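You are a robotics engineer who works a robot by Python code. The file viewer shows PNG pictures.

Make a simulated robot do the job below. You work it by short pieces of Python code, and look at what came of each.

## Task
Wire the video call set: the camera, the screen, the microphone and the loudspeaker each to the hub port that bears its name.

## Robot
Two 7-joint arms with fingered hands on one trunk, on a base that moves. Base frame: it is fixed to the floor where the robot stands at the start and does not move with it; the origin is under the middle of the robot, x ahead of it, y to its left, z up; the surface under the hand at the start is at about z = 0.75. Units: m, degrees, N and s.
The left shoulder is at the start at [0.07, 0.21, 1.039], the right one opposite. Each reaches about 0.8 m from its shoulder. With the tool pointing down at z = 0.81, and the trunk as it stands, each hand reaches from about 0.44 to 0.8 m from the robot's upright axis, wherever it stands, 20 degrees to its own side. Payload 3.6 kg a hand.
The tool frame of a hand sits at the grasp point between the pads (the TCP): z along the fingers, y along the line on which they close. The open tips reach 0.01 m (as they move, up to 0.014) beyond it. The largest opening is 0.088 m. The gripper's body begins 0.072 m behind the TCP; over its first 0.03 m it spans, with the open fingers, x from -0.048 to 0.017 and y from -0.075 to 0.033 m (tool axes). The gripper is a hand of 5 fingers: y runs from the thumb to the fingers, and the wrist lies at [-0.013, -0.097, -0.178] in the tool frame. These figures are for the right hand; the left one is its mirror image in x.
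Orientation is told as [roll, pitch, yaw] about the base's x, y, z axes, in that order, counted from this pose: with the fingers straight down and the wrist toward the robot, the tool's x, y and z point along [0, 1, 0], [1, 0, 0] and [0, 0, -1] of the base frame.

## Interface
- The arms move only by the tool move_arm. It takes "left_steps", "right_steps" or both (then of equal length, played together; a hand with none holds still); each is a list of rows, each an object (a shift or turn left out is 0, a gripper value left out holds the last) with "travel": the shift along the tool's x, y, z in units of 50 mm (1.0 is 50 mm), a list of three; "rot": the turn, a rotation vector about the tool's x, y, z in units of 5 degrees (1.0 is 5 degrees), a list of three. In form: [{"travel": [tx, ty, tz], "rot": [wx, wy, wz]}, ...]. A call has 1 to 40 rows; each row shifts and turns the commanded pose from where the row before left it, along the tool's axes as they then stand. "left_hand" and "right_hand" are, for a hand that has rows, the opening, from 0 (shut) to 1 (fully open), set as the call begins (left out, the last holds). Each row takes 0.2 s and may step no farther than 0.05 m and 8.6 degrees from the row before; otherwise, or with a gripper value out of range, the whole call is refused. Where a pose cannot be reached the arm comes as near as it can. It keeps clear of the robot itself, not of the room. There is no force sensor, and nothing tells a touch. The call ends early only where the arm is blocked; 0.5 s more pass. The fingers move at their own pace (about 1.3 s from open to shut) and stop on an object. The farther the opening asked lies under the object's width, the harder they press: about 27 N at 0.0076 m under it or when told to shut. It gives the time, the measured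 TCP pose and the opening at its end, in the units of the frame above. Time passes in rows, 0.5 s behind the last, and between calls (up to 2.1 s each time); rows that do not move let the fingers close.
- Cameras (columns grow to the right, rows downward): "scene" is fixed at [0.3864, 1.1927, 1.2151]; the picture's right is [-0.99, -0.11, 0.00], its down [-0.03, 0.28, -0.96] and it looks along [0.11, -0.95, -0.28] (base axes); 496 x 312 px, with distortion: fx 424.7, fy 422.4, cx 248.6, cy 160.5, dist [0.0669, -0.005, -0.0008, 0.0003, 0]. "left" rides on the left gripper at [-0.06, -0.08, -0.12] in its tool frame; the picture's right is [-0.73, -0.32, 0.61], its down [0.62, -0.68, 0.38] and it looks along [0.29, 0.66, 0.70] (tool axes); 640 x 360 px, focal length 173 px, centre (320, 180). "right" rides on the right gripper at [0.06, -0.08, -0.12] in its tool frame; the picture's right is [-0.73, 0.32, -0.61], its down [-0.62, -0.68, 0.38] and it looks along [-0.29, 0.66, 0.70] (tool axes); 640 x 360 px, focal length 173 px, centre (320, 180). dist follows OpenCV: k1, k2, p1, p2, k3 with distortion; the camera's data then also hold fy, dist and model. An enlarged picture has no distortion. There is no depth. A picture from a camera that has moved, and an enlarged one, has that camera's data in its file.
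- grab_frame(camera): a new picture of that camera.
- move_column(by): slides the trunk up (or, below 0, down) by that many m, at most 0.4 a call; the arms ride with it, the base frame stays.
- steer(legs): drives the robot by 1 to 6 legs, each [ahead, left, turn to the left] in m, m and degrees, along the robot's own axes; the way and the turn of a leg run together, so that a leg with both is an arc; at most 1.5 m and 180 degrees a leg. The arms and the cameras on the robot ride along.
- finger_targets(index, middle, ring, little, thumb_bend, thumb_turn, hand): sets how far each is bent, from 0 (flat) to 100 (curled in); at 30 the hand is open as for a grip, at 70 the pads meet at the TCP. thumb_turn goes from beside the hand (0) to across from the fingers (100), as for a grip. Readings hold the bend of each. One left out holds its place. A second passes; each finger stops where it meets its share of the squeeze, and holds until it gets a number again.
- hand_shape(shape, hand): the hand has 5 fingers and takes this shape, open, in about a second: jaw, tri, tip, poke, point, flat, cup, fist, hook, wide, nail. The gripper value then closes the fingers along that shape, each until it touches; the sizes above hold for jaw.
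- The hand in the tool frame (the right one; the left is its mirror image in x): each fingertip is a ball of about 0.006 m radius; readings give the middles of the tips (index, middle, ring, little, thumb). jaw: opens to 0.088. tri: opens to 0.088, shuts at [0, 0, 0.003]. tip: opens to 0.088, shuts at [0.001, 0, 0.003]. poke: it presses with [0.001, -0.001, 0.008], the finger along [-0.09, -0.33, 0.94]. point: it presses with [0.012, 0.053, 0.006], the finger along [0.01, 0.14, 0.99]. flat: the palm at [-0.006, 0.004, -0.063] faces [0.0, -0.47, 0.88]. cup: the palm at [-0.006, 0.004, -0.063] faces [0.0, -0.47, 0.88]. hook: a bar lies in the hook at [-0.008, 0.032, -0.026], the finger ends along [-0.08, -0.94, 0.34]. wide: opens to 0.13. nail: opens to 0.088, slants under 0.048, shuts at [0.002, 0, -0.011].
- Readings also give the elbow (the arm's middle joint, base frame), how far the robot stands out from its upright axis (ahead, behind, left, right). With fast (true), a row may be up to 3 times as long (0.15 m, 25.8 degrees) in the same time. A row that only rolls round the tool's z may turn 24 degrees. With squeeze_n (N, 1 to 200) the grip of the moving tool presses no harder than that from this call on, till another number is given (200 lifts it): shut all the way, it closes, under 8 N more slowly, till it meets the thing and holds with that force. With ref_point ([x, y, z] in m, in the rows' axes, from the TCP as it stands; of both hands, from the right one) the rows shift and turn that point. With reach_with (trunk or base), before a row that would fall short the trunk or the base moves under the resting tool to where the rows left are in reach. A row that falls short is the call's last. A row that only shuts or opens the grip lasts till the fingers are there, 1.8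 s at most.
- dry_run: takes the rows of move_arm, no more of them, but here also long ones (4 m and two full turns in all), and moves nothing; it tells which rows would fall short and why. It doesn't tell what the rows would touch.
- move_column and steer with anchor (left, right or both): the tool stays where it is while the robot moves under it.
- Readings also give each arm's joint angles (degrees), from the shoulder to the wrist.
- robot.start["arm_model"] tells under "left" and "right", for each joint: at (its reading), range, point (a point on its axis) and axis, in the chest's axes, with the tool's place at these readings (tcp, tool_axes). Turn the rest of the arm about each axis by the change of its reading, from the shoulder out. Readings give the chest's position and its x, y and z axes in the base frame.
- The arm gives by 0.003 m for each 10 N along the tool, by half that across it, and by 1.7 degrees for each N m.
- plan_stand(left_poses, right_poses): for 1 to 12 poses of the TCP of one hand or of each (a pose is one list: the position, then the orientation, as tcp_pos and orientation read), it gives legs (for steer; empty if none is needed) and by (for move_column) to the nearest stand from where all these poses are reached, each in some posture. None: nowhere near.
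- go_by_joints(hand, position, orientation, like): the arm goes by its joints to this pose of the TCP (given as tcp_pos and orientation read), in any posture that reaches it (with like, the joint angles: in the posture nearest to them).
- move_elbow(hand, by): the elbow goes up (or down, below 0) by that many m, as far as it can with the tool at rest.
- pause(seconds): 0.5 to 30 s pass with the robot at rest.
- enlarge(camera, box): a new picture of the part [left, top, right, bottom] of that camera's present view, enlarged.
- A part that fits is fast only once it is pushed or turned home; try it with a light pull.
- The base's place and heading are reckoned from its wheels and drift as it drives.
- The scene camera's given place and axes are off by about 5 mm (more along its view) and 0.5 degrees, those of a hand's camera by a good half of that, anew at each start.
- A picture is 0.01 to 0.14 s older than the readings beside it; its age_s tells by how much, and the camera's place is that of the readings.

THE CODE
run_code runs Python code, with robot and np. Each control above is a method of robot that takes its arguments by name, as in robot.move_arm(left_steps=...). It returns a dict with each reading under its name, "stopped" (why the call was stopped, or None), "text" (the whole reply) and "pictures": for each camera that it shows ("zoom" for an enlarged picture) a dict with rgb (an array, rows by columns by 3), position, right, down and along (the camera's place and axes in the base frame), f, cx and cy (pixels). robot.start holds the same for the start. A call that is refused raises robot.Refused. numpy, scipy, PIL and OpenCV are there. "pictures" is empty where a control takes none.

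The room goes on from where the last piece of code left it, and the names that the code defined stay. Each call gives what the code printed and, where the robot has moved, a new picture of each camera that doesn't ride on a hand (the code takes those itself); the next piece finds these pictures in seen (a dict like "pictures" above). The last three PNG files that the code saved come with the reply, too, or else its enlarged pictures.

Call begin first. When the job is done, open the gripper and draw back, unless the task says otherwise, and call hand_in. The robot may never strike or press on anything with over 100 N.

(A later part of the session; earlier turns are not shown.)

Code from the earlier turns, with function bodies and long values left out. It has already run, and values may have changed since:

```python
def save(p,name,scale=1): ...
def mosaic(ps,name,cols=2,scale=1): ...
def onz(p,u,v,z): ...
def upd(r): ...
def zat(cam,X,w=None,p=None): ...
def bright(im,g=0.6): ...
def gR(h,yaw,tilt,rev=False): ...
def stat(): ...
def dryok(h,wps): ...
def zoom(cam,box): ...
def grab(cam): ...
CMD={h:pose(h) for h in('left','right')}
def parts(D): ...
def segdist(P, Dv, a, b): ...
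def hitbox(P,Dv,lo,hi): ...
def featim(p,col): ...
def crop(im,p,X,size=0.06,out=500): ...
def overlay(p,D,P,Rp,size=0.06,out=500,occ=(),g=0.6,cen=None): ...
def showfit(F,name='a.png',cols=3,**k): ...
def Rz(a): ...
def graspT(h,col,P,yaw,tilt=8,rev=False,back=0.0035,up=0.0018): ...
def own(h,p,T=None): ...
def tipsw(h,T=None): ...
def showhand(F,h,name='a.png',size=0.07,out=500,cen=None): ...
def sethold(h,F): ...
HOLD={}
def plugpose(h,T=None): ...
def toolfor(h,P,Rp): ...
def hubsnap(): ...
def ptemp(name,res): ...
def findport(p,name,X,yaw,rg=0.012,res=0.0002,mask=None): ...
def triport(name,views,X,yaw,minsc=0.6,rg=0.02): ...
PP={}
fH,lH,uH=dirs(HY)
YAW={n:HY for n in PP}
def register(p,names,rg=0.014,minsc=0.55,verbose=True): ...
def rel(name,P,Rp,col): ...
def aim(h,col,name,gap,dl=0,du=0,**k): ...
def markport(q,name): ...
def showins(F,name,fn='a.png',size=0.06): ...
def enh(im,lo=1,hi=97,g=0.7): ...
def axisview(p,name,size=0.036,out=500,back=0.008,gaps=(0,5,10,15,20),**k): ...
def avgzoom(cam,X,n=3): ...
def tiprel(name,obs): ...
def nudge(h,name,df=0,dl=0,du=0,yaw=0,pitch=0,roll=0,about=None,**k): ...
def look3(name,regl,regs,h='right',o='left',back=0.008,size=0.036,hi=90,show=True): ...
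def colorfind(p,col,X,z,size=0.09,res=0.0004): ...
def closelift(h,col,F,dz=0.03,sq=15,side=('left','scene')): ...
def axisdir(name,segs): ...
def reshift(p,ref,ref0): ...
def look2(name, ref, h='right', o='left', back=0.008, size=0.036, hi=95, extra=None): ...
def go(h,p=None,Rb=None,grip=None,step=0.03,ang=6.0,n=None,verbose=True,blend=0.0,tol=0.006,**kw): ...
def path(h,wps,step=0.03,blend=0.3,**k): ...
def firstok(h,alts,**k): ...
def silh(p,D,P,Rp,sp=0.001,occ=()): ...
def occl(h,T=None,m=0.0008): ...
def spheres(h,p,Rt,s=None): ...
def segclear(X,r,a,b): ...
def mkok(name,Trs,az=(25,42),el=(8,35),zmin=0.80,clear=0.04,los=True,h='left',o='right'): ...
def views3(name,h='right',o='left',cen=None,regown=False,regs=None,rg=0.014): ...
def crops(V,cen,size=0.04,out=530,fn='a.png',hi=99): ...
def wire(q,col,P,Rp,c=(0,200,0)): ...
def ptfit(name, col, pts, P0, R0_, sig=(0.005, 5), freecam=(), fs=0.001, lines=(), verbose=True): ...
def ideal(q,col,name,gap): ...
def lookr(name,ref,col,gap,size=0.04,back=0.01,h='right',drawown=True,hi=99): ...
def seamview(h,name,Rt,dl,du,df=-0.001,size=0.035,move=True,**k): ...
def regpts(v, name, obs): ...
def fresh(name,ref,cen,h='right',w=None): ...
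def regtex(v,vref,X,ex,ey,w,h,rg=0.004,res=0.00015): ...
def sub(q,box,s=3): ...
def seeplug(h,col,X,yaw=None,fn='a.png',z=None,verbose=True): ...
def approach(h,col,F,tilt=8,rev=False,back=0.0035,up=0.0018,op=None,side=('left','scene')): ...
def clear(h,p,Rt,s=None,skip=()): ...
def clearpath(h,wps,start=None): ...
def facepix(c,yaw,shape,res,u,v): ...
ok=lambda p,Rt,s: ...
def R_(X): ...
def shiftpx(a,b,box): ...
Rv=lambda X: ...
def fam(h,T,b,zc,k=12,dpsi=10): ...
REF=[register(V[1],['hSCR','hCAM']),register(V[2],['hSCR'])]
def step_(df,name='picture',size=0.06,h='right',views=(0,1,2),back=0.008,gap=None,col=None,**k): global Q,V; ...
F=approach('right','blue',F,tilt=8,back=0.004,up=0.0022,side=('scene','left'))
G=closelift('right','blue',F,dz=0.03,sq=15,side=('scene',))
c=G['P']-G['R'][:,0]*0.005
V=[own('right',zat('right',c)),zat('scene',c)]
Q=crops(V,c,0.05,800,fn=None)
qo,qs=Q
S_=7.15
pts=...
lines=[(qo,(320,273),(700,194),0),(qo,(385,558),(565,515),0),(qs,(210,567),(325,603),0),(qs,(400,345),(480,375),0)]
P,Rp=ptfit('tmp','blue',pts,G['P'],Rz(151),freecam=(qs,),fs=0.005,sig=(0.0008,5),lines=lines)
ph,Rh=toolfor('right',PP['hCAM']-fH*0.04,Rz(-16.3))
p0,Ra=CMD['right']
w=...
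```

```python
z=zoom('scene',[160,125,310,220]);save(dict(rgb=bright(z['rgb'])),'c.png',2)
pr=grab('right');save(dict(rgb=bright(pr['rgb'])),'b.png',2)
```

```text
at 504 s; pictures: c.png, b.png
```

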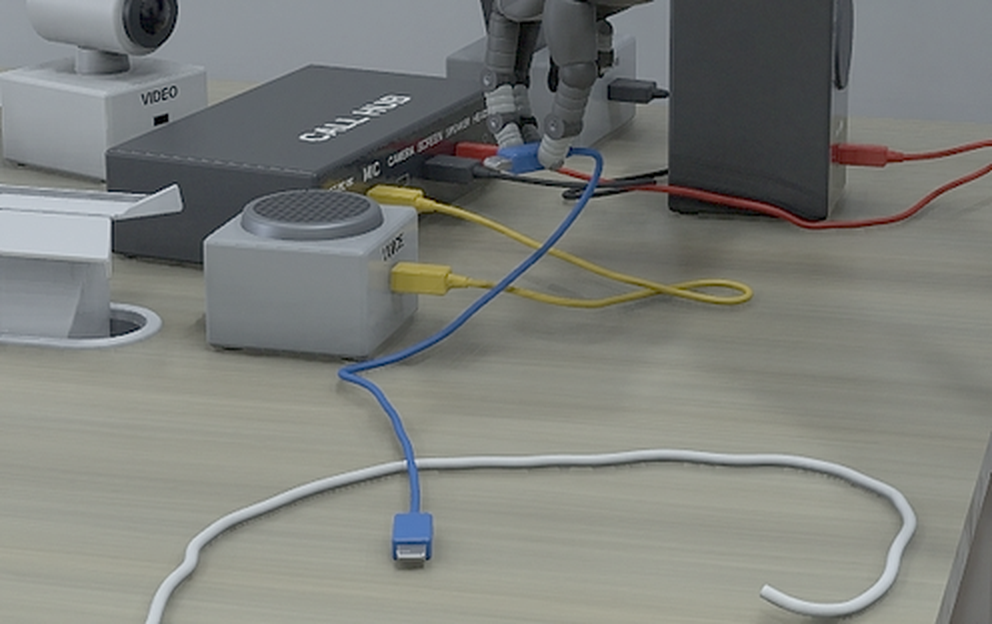

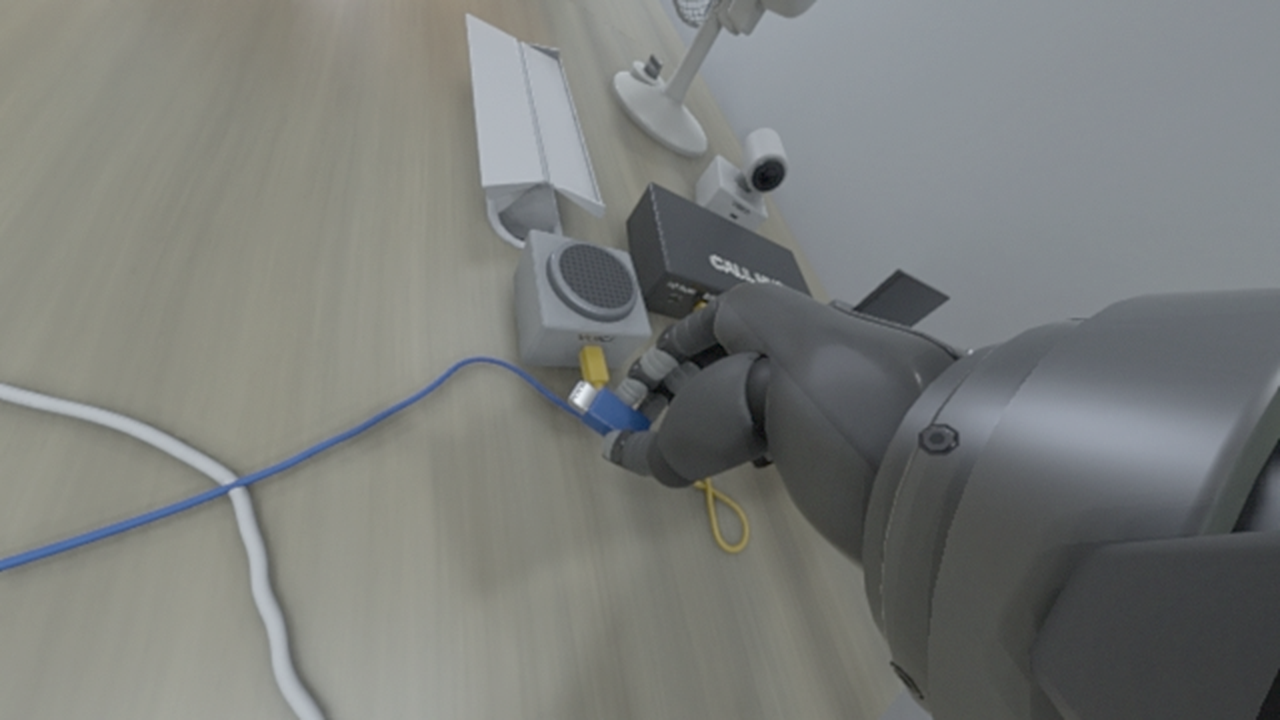

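```python
w=[([0.535,-0.22,0.92],gR('right',30,8)),([0.555,-0.33,0.915],gR('right',0,8)),(ph+[0,0,0.07],Rh),(ph+fH*0.035,Rh)]
print(dryok('right',w));clearpath('right',w)
path('right',w[:3],step=0.015);upd(robot.pause(seconds=0.5));stat()
z=zoom('scene',[160,115,310,210]);save(dict(rgb=bright(z['rgb'])),'c.png',2)
```

```text
every row is in reach
[ 0.535 -0.22   0.92 ] {}
[ 0.555 -0.33   0.915] {}
[ 0.616 -0.368  0.858] {}
[ 0.649 -0.378  0.788] {'hub': (11, 2)}
right at [ 0.5325 -0.2191  0.9211] err [-2.5  0.9  1.1] [0.  0.1 0.2] w 0.0114 q [ 30 131 -82 134  38 -50 142] stop None
right at [ 0.5553 -0.3286  0.9159] err [0.3 1.4 0.9] [-0.1  0.2  0.3] w 0.0114 q [ 28 126 -82 111  63 -53 141] stop None
right at [ 0.6165 -0.3688  0.8577] err [ 0.6 -0.5  0.1] [-0.1 -0.2 -0.1] w 0.0114 q [ 27 106 -77  83  73 -60 137] stop None
left [0.2795, 0.6813, 1.0213] [0.1, -10.0, 40.1] q [78.2, 80.1, -75.6, 128.6, 50.4, -66.7, 60.7] elb [-0.115, 0.6488, 1.1647] w 0.0246
right [0.6166, -0.3687, 0.8576] [7.4, -0.9, -104.3] q [27.0, 105.9, -77.3, 82.8, 72.7, -60.3, 137.3] elb [0.3868, -0.2445, 1.2239] w 0.0114
base [0.053, 0.1446, 34.9] chest [0.0537, 0.1452, 1.172] t 510.9
at 511 s; pictures: scene, c.png
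```

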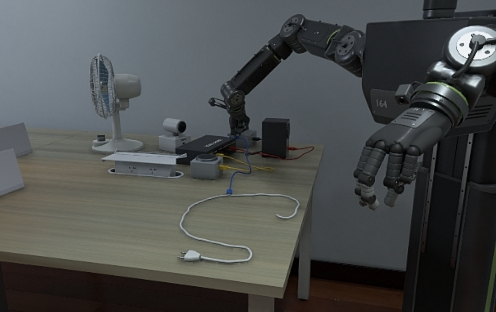

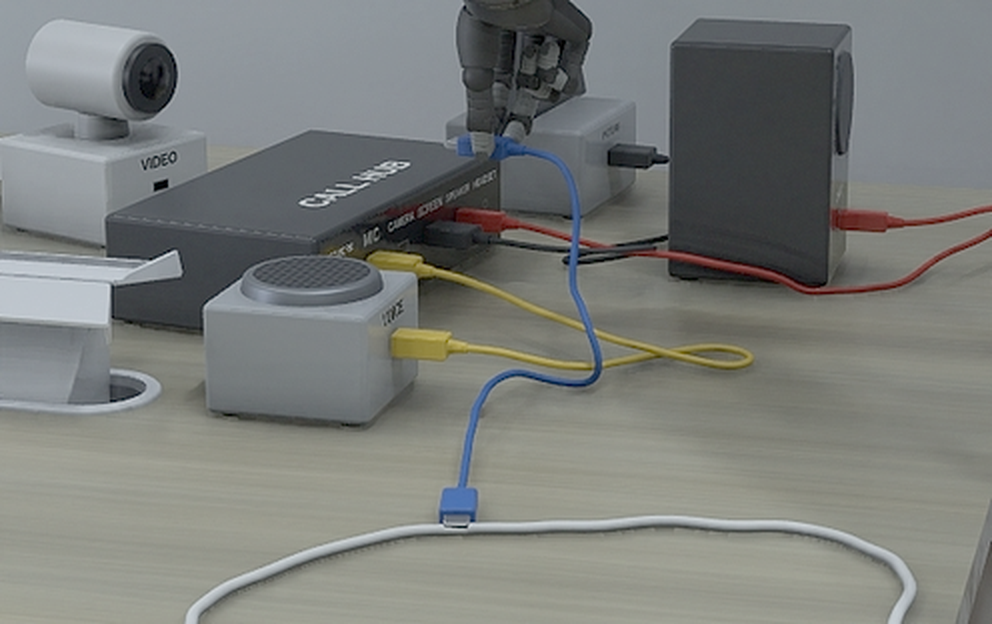

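```python
firstok('left',[[([0.48,0.40,1.0],[0,-20,10]),([0.48,0.1,0.885],[0,-40,-10]),([0.43,0.06,0.89],[0,-40,-13])]])
aim('right','blue','hCAM',0.03,du=0.035,step=0.012)
upd(robot.pause(seconds=0.5))
cen=PP['hCAM']-fH*0.01
V=[own('right',zat('right',cen)),zat('left',cen),zat('scene',cen)]
for v in V: r=findport(v,'hCAM',PP['hCAM'],YAW['hCAM'],0.012);print(np.round(Rz(-16.3).T@(r[2]-PP['hCAM'])*1000,1),round(r[1],2))
Q=crops(V,cen,0.09,530,fn=None,hi=95);mosaic([markport(q,'hCAM') for q in Q],'a.png',3)
```

```text
left at [0.481  0.3986 1.    ] err [ 1.  -1.4  0. ] [0.2 0.1 0.2] w 0.0246 q [ 77  28 -85 122  26 -74  74] stop None
left at [0.4808 0.0973 0.8863] err [ 0.8 -2.7  1.3] [-0.2  0.  -0. ] w 0.0246 q [ 39  -7 -96 100 -31 -64  73] stop None
left at [0.4299 0.0597 0.8895] err [-0.1 -0.3 -0.5] [-0.1  0.1 -0. ] w 0.0246 q [ 26  -7 -95 105 -37 -63  63] stop None
right at [ 0.6186 -0.3684  0.8223] err [ 1.8  0.2 -0.3] [-0.1 -0.2  0. ] w 0.0118 q [ 26 101 -79  79  71 -58 140] stop None
[ -0.   -8.5 -11.2] 0.6
[0.  5.9 0.5] 0.93
[ 0.  -1.   4.6] 0.45
at 520 s; pictures: scene, a.png
```

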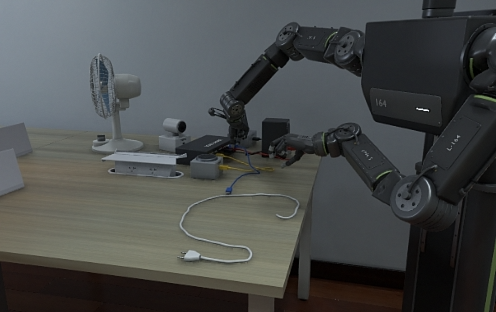

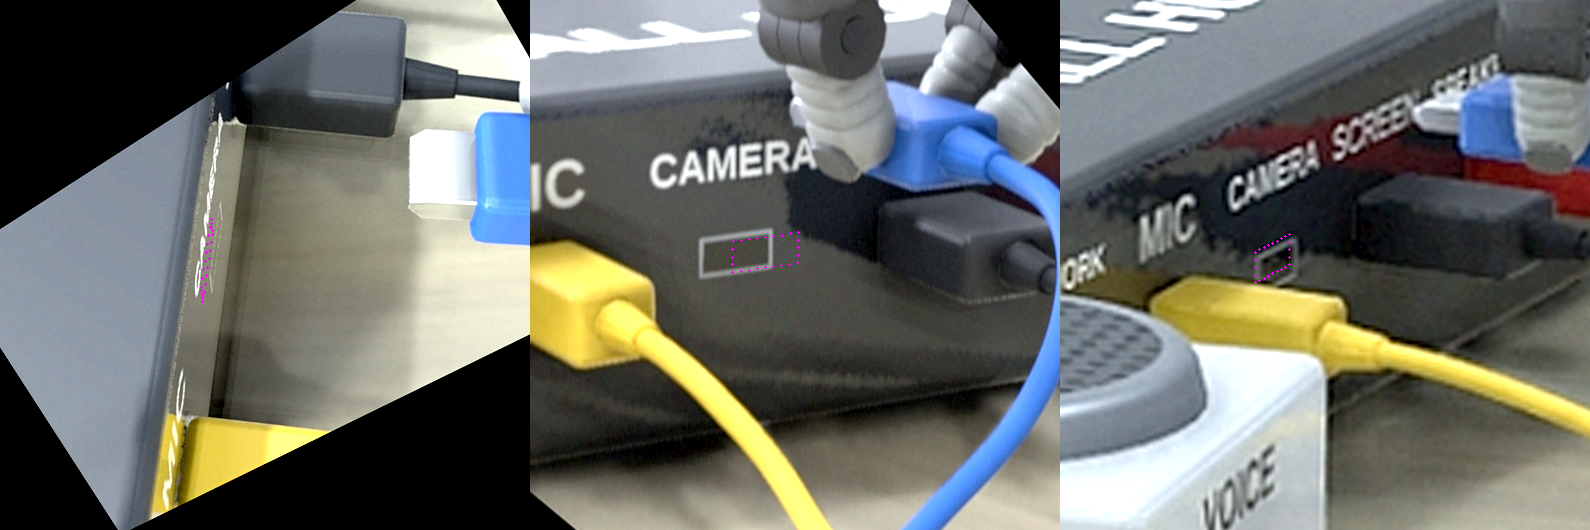

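```python
REF=[register(V[1],['hCAM']),REF[1]]
aim('right','blue','hCAM',0.021,du=0.012,dl=0.001,step=0.008)
aim('right','blue','hCAM',0.020,du=0.003,dl=0.001,step=0.005)
upd(robot.pause(seconds=0.5))
cen=PP['hCAM']-fH*0.016
V=fresh('hCAM',REF,cen)
Q=crops(V,cen,0.055,800,fn=None,hi=97);mosaic([Q[0]]+[markport(dict(q,rgb=q['rgb'].copy()),'hCAM') for q in Q[1:]],'a.png',2)
```

```text
left shift [-3.6 -3.5  0.2] spread [0. 0. 0.] [0.93]
right at [ 0.6277 -0.3696  0.7998] err [2.  0.6 0.2] [-0.1 -0.2  0. ] w 0.0118 q [ 26  96 -79  74  71 -57 139] stop None
right at [ 0.6271 -0.3704  0.7923] err [0.4 0.1 1.7] [-0.1 -0.2  0. ] w 0.012 q [ 25  95 -79  72  71 -56 139] stop None
at 523 s; pictures: scene, a.png
```

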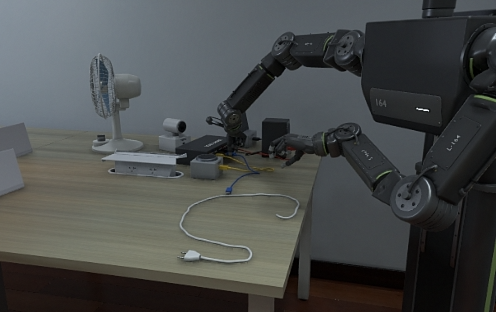

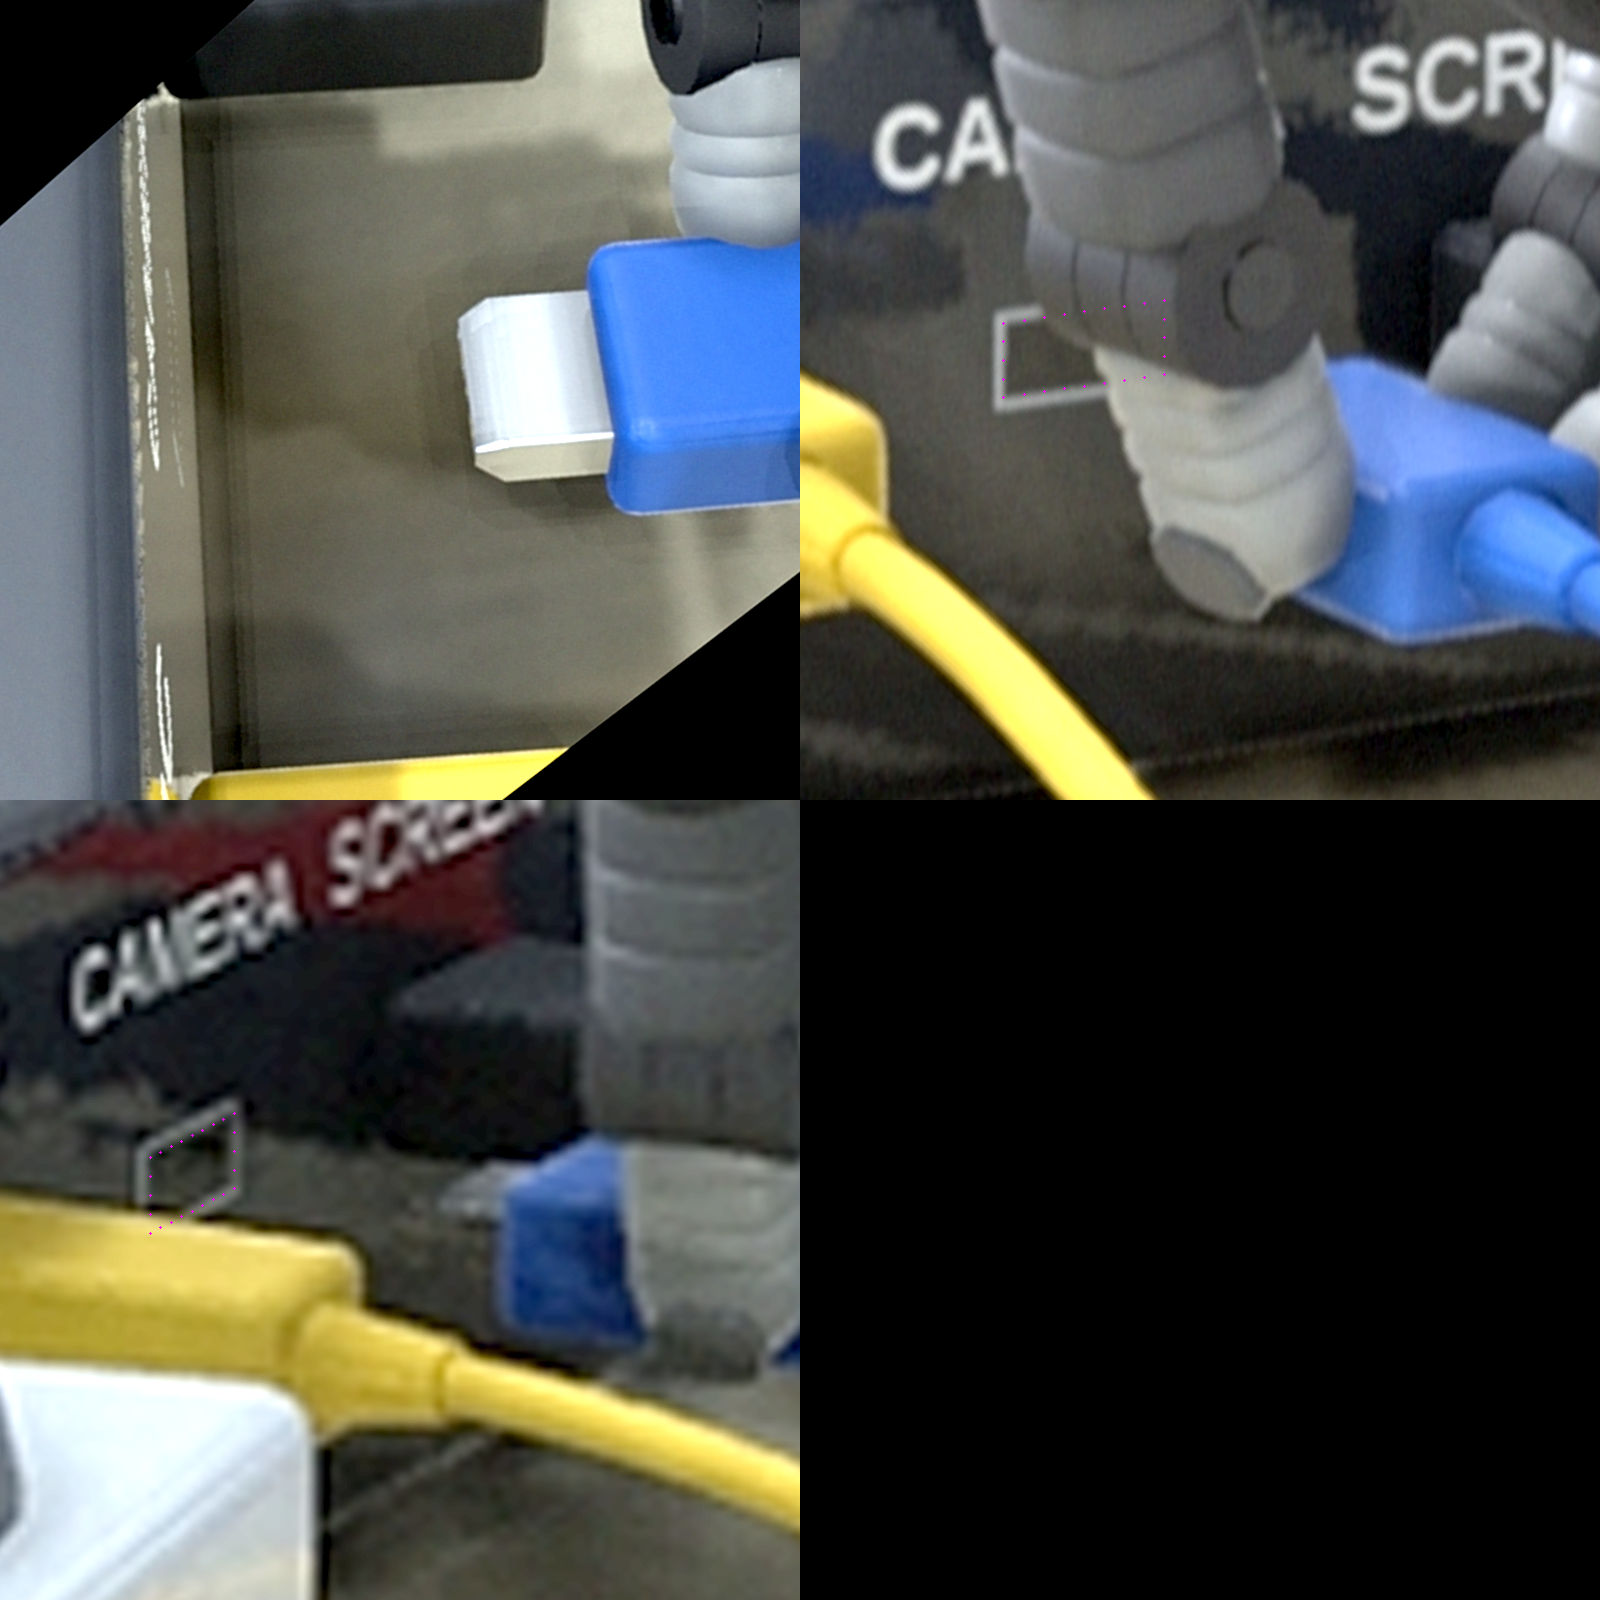

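```python
qo,ql,qs=Q
regpts(V[0],'hCAM',[(qo,174.5,377.5,(0,0))])
regpts(V[1],'hCAM',[(ql,204,323,(6.5,2.7)),(ql,205,397,(6.5,-2.7))])
regpts(V[2],'hCAM',[(qs,141,351,(7.0,3.2)),(qs,238,303,(-7.0,3.2)),(qs,238,393,(-7.0,-3.2))])
REF=V[1:]
pts=[(qo,612,432,(0,6,2.25)),(qo,610,474,(0,6,-2.25)),(qo,588,291,(0,-6,2.25)),(qo,505,440,(S_,6,2.25)),(qo,505,481,(S_,6,-2.25)),(qo,487,298,(S_,-6,2.25)),
(qs,503,402,(-0.3,8.2,4.7),0.4),(qs,503,528,(-0.3,8.2,-5.0),0.4),(qs,455,410,(S_,6,2.25),0.3),(ql,605,638,(-29.2,8.1,-5.0),0.6),(ql,600,492,(-29.1,8.0,4.9),0.5)]
lines=[(qo,(612,243),(700,237),0),(qo,(635,513),(798,500),0),(qo,(588,291),(612,432),1),(ql,(615,638),(760,617),1),(ql,(500,598),(595,634),0)]
P,Rp=ptfit('hCAM','blue',pts,*plugpose('right'),lines=lines)
mosaic([markport(wire(q,'blue',P,Rp),'hCAM') for q in Q],'a.png',2)
```

```text
shift [ 1.32  1.98 -1.45] [0. 0. 0.]
shift [0.05 0.05 0.01] [0.04 0.06 0.04]
shift [-0.08  0.   -0.07] [0.42 0.09 0.06]
res mm [0.11 0.31 0.14 0.22 0.14 0.06 0.16 0.26 0.67 0.3  0.07] lines [ 0.9  1.   0.2 -0.5 -1.1] sd rpy [0.7 0.6 0.4] cam []
hCAM tip(f,l,u) mm [-20.05   2.24  -0.94] face [-29.05   2.22  -0.7 ] ypr [0.1 1.5 1.5]
at 523 s; pictures: a.png
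```

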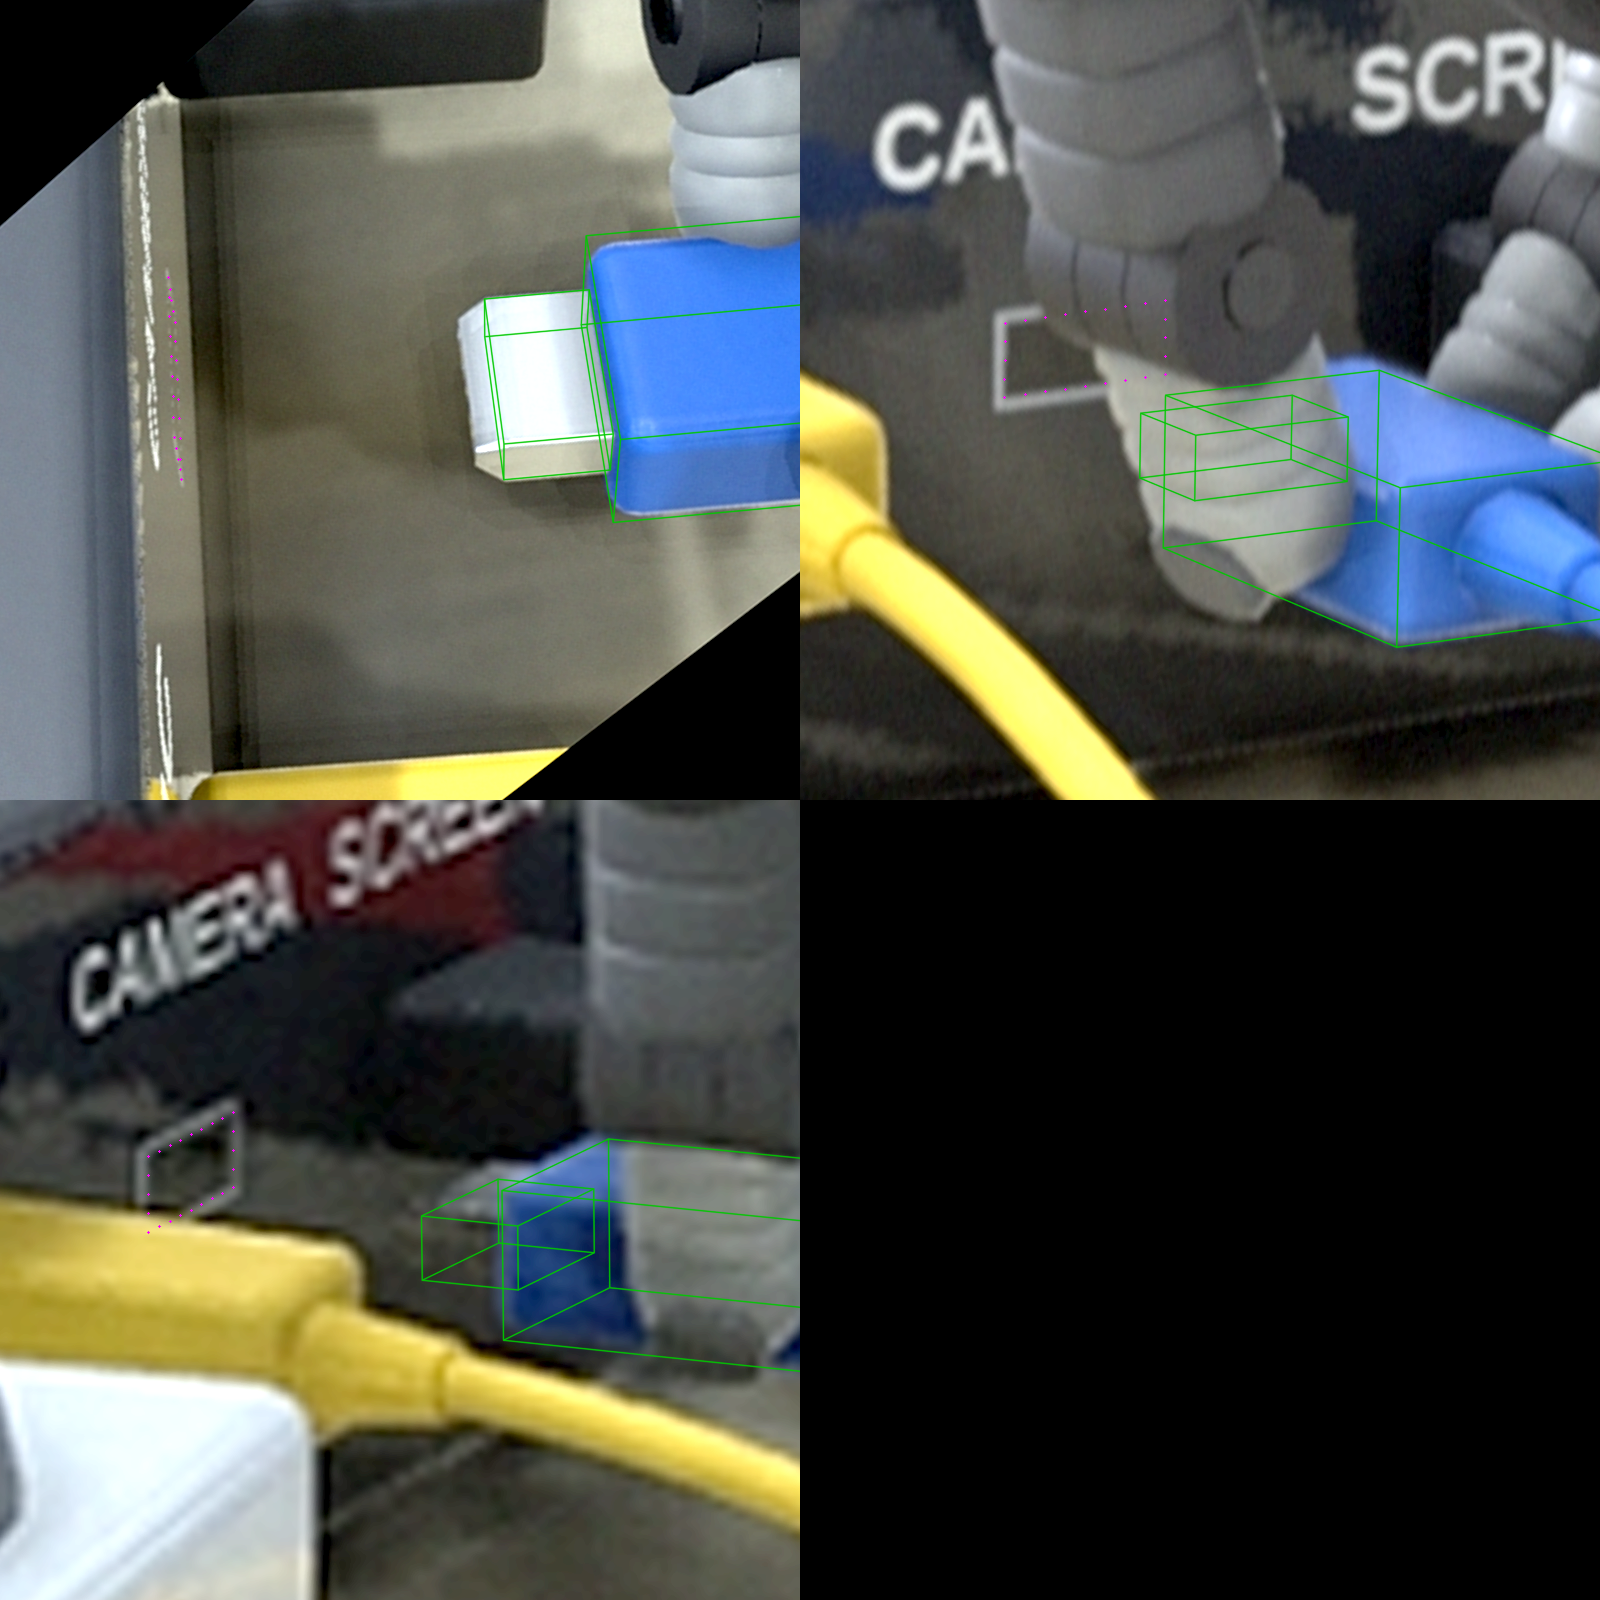

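```python
tip=P+Rp@[0.009,0,0]
nudge('right','hCAM',df=15.8,dl=-2.1,du=0.5,roll=-0.7,about=tip,step=0.004)
upd(robot.pause(seconds=0.5))
cen=PP['hCAM']-fH*0.010
V=fresh('hCAM',REF,cen)
Q=crops(V,cen,0.05,800,fn=None,hi=97);mosaic([Q[0],Q[1],Q[2],ideal(Q[2],'blue','hCAM',0.004)],'a.png',2)
```

```text
right at [ 0.642  -0.3757  0.7912] err [0.7 1.1 0.1] [ 0.3 -0.3  0. ] w 0.0119 q [ 26  92 -78  67  71 -58 136] stop None
at 525 s; pictures: scene, a.png
```

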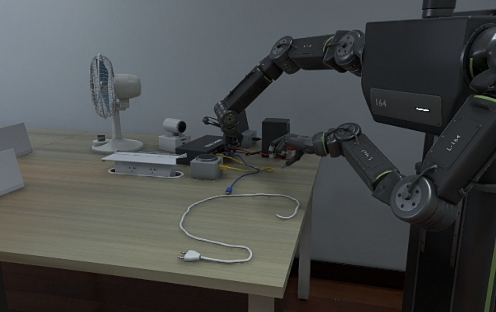

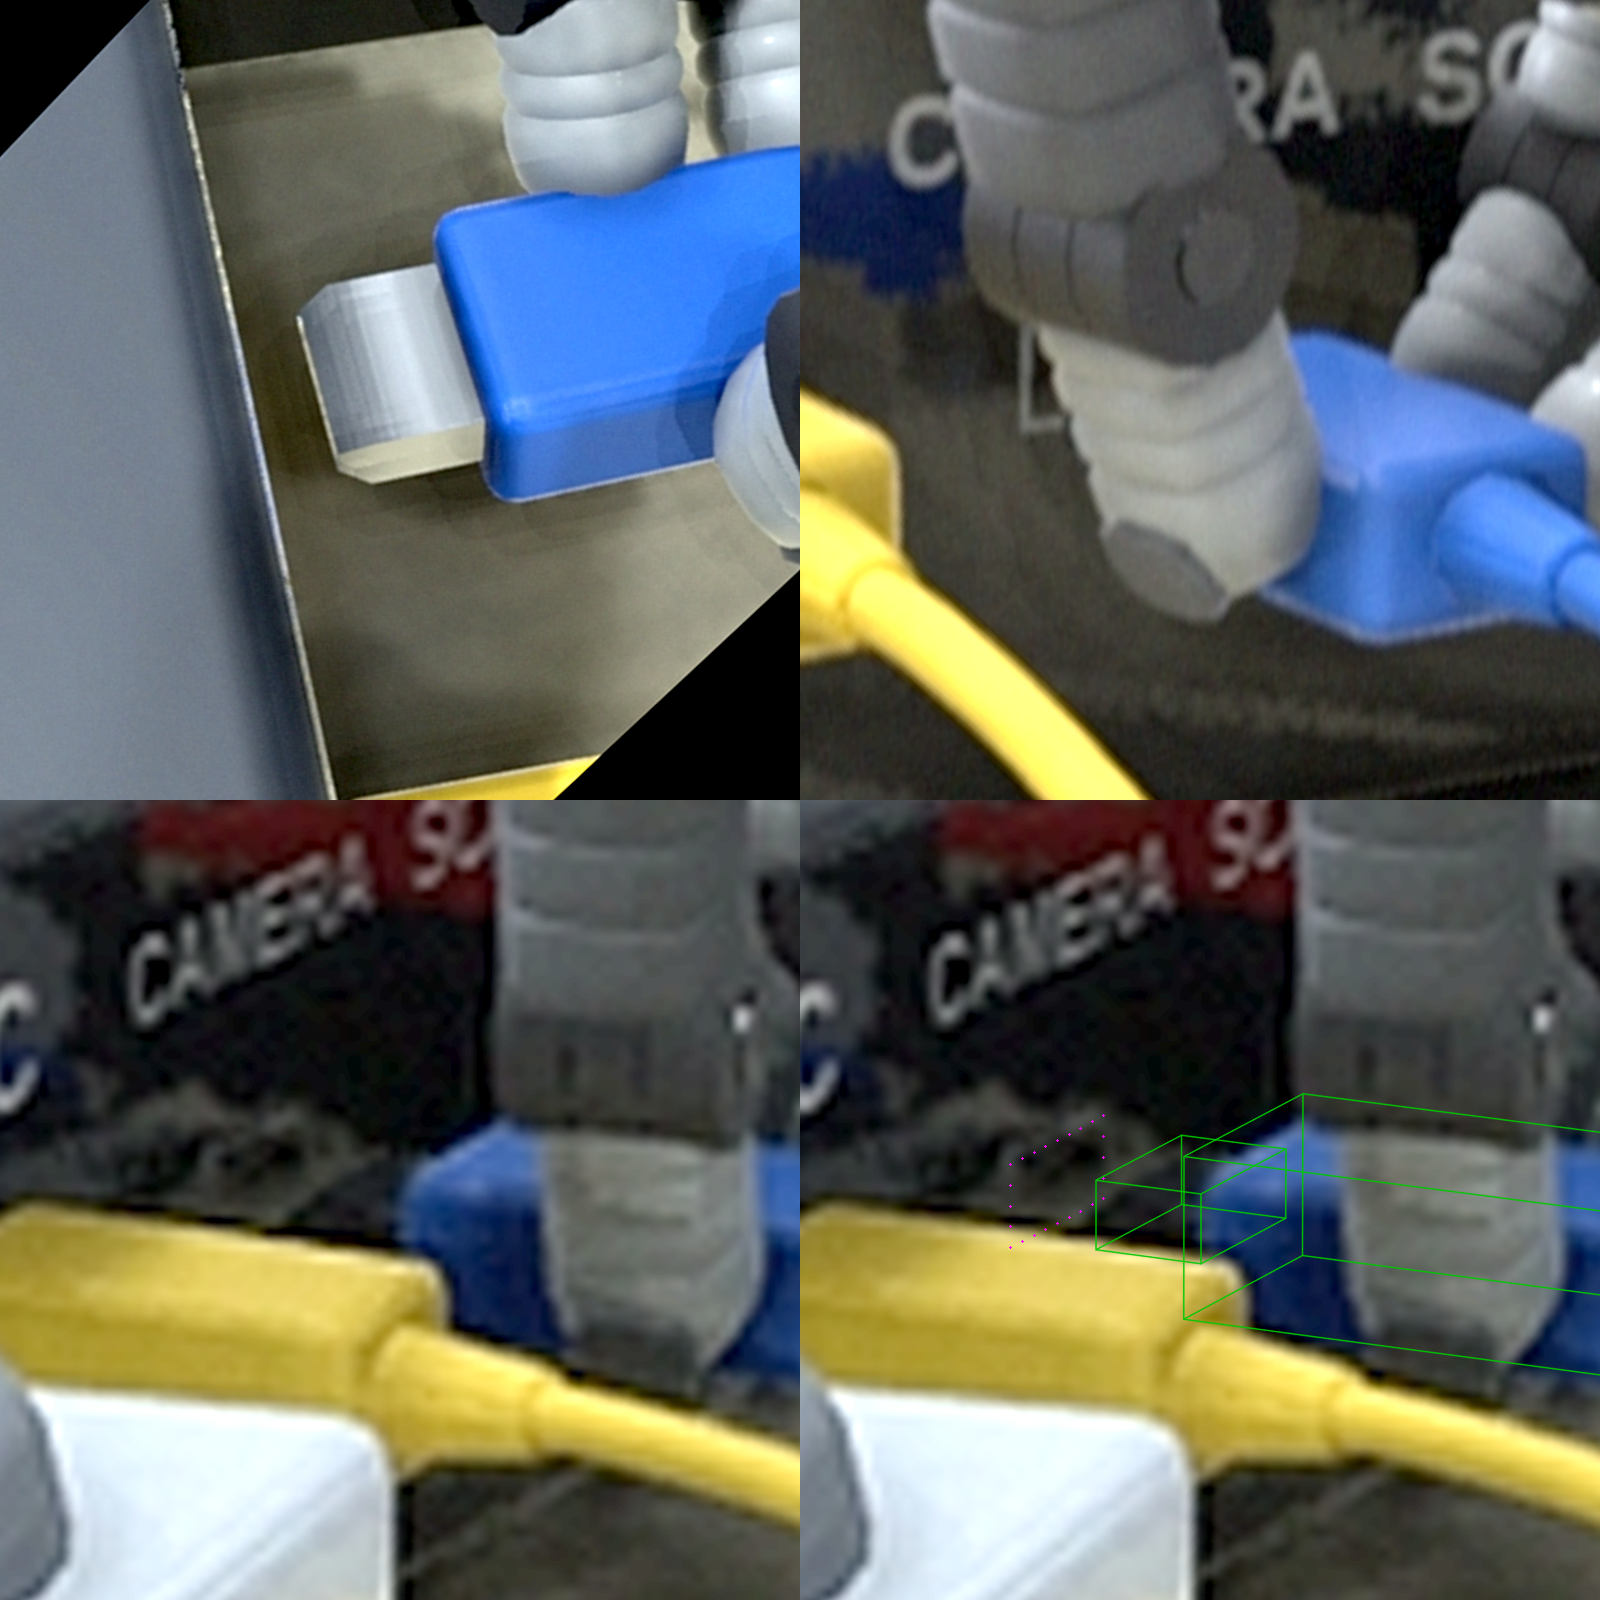

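```python
qo,ql,qs=Q
qo['position']=qo['position']+np.array([1.32,1.98,-1.45])/1000
regpts(V[1],'hCAM',[(ql,223,427,(7.0,-3.2))])
pts=[(qo,483,417,(0,6,2.25)),(qo,483,459,(0,6,-2.25)),(qo,435,264,(0,-6,2.25)),(qo,373,442,(S_,6,2.25)),(qo,373,484,(S_,6,-2.25)),(qo,330,284,(S_,-6,2.25)),
(qs,403,383,(-0.3,8.2,4.7),0.4),(qs,505,322,(-0.5,-8.0,5.0),0.4),(qs,545,545,(-9.6,8.4,-5.1),0.15),(ql,575,642,(-29.2,8.1,-5.0),0.6),(ql,570,480,(-29.1,8.0,4.9),0.5),(ql,515,333,(-0.5,-7.9,5.0),0.5)]
lines=[(qo,(460,210),(560,193),0),(qo,(520,501),(712,459),0),(ql,(585,642),(715,615),1),(ql,(465,592),(565,636),0),(ql,(530,335),(770,432),0)]
P,Rp=ptfit('hCAM','blue',pts,P+fH*0.0158-lH*0.0021+[0,0,0.0005],Rz(-16.3),lines=lines,freecam=(qo,),fs=0.001)
mosaic([markport(wire(q,'blue',P,Rp),'hCAM') for q in Q],'a.png',2)
```

```text
shift [-0.04 -0.04 -0.  ] [0. 0. 0.]
res mm [0.26 0.11 0.1  0.12 0.16 0.25 0.11 0.2  0.13 0.2  0.07 0.31] lines [ 1.5  0.  -0.5 -0.2  0.1] sd rpy [0.7 0.5 0.5] cam [-0.1  0.7  0. ]
hCAM tip(f,l,u) mm [-4.82  1.54 -0.62] face [-13.81   1.11  -0.72] ypr [ 2.7 -0.6 -0.9]
at 525 s; pictures: a.png
```

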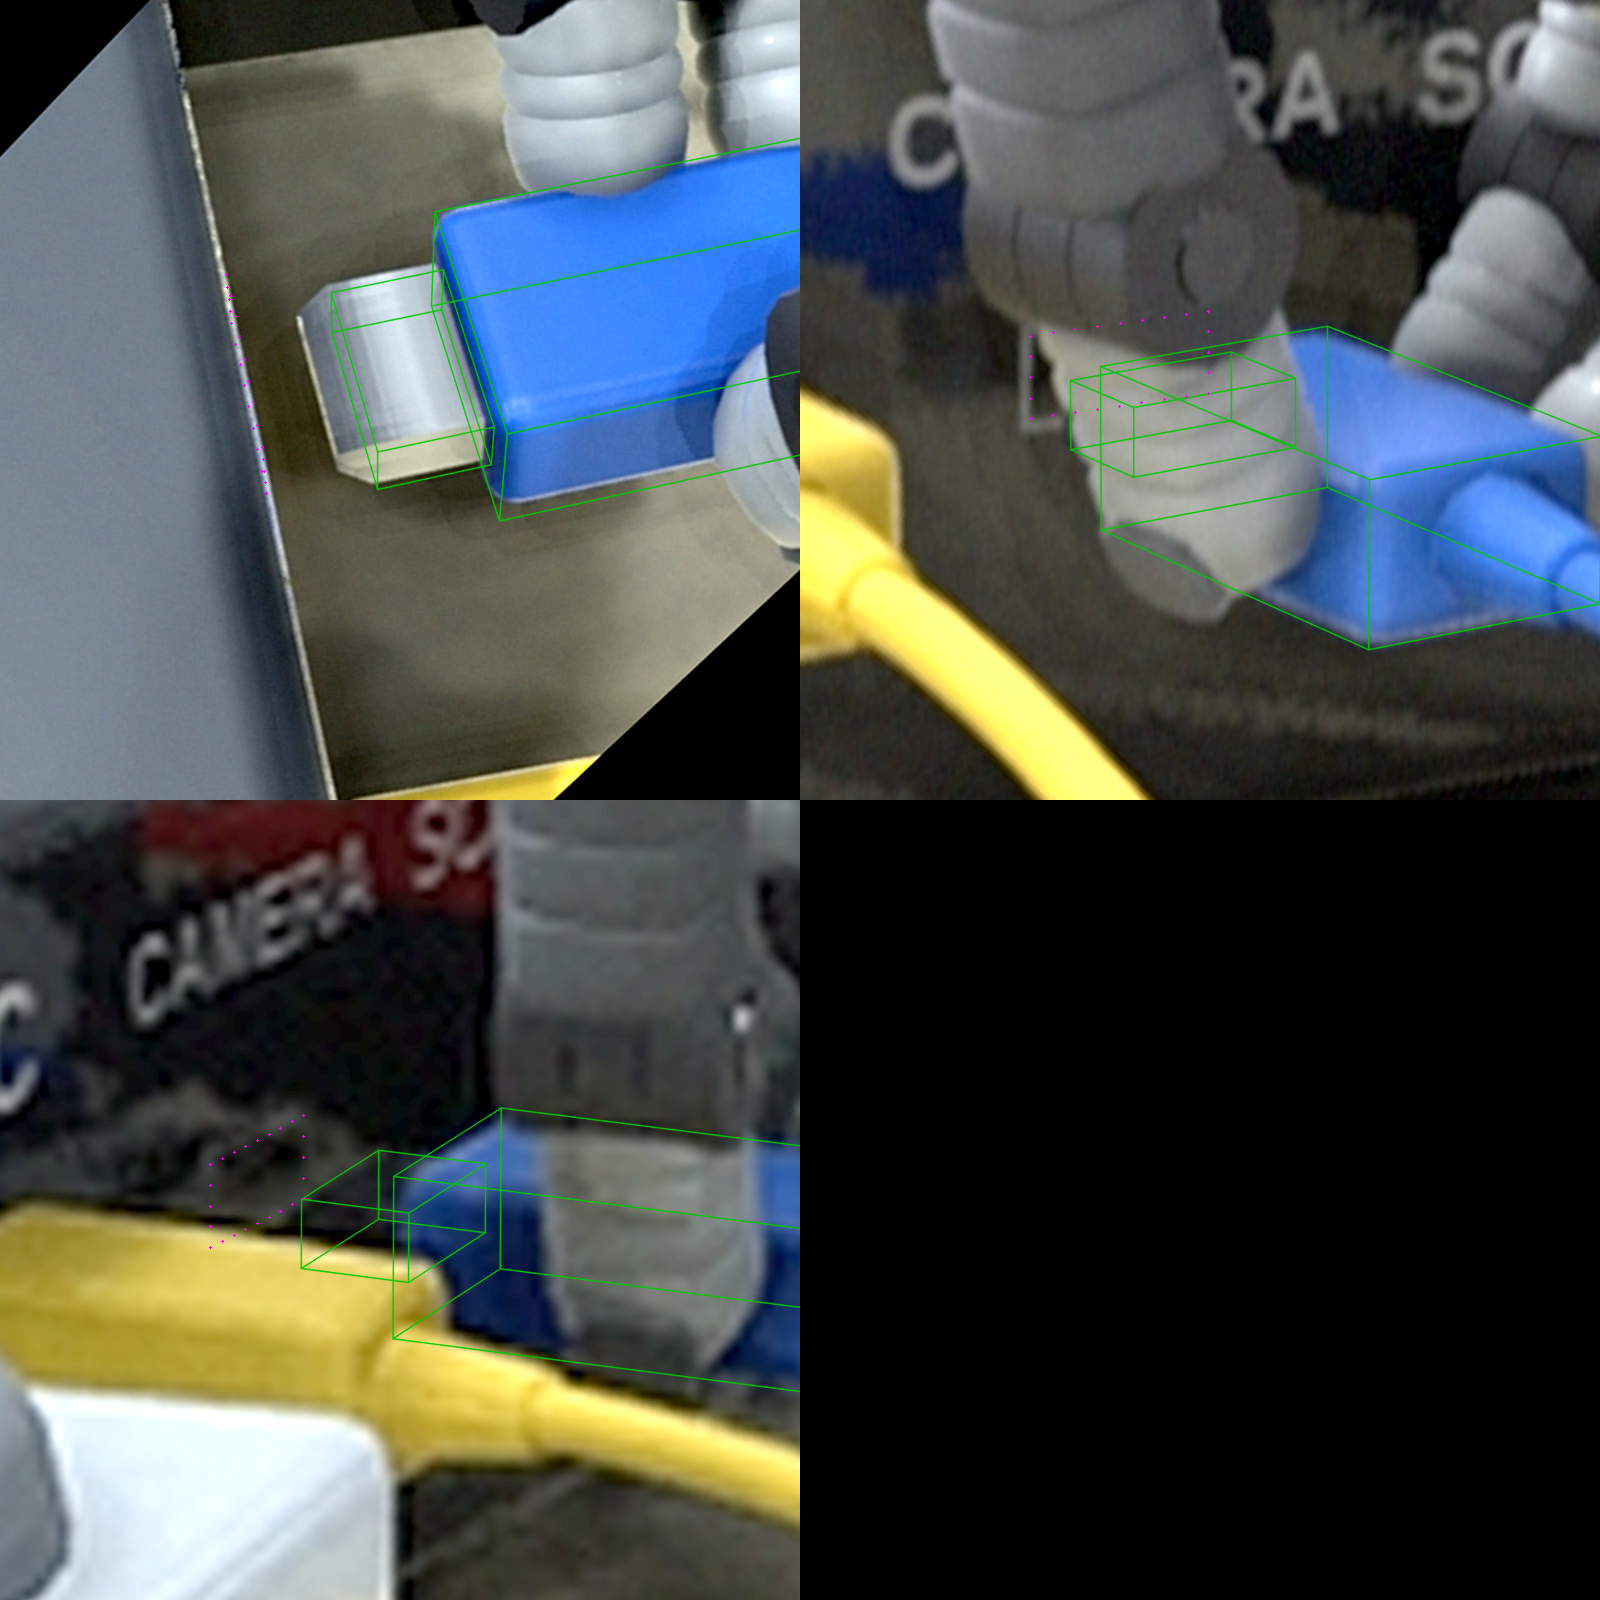

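```python
Rh_=lambda X:np.round(Rz(-16.3).T@(X-PP['hCAM'])*1000,2)
z0=PP['hCAM'][2]
print('black edge (expect l -29.7)',Rh_(onz(qo,200,67,z0-0.0052)),Rh_(onz(qo,470,28,z0-0.0052)))
print('yellow edge (expect l 32.2)',Rh_(onz(qo,355,798,z0+0.0055)),Rh_(onz(qo,590,754,z0+0.0055)))
for u_ in (-0.0006,):
    print('tongue',Rh_(onz(qo,435,264,z0+0.00225+u_)),Rh_(onz(qo,330,284,z0+0.00225+u_)),Rh_(onz(qo,483,459,z0-0.00225+u_)),Rh_(onz(qo,373,484,z0-0.00225+u_)))
    print('body',Rh_(onz(qo,460,210,z0+0.0049+u_)),Rh_(onz(qo,790,147,z0+0.0049+u_)),Rh_(onz(qo,520,501,z0-0.0049+u_)),Rh_(onz(qo,712,459,z0-0.0049+u_)))
print('hub edge',Rh_(onz(qo,185,70,z0+0.024)),Rh_(onz(qo,337,798,z0+0.024)))
```

```text
black edge (expect l -29.7) [ -1.62 -30.27  -5.2 ] [-20.97 -29.89  -5.2 ]
yellow edge (expect l 32.2) [-0.91 31.13  5.5 ] [-13.9  31.2   5.5]
tongue [-13.13  -5.34   1.65] [-6.34 -5.18  1.65] [-13.64   6.72  -2.85] [-6.58  7.1  -2.85]
body [-15.12  -7.23   4.3 ] [-36.83  -7.83   4.3 ] [-15.65   8.64  -5.5 ] [-28.26   8.12  -5.5 ]
hub edge [ 1.15 -5.27 24.  ] [ 1.12 39.08 24.  ]
at 525 s; pictures: none, as the robot has not moved
```

```python
tip=P+Rp@[0.009,0,0]
nudge('right','hCAM',df=1.5,dl=-1.4,du=0.6,yaw=-1.8,about=tip,n=3)
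upd(robot.pause(seconds=0.5))
V=fresh('hCAM',REF,cen);V[0]['position']=V[0]['position']+np.array([1.32,1.98,-1.45])/1000+lH*0.0007
Q=crops(V,cen,0.05,800,fn=None,hi=97);mosaic([ideal(q,'blue','hCAM',0.0033) for q in Q],'a.png',2)
```

```text
right at [ 0.6429 -0.3777  0.792 ] err [ 0.4 -0.   0.3] [ 0.4 -0.   0. ] w 0.0113 q [ 26  91 -77  65  72 -59 135] stop None
at 526 s; pictures: scene, a.png
```

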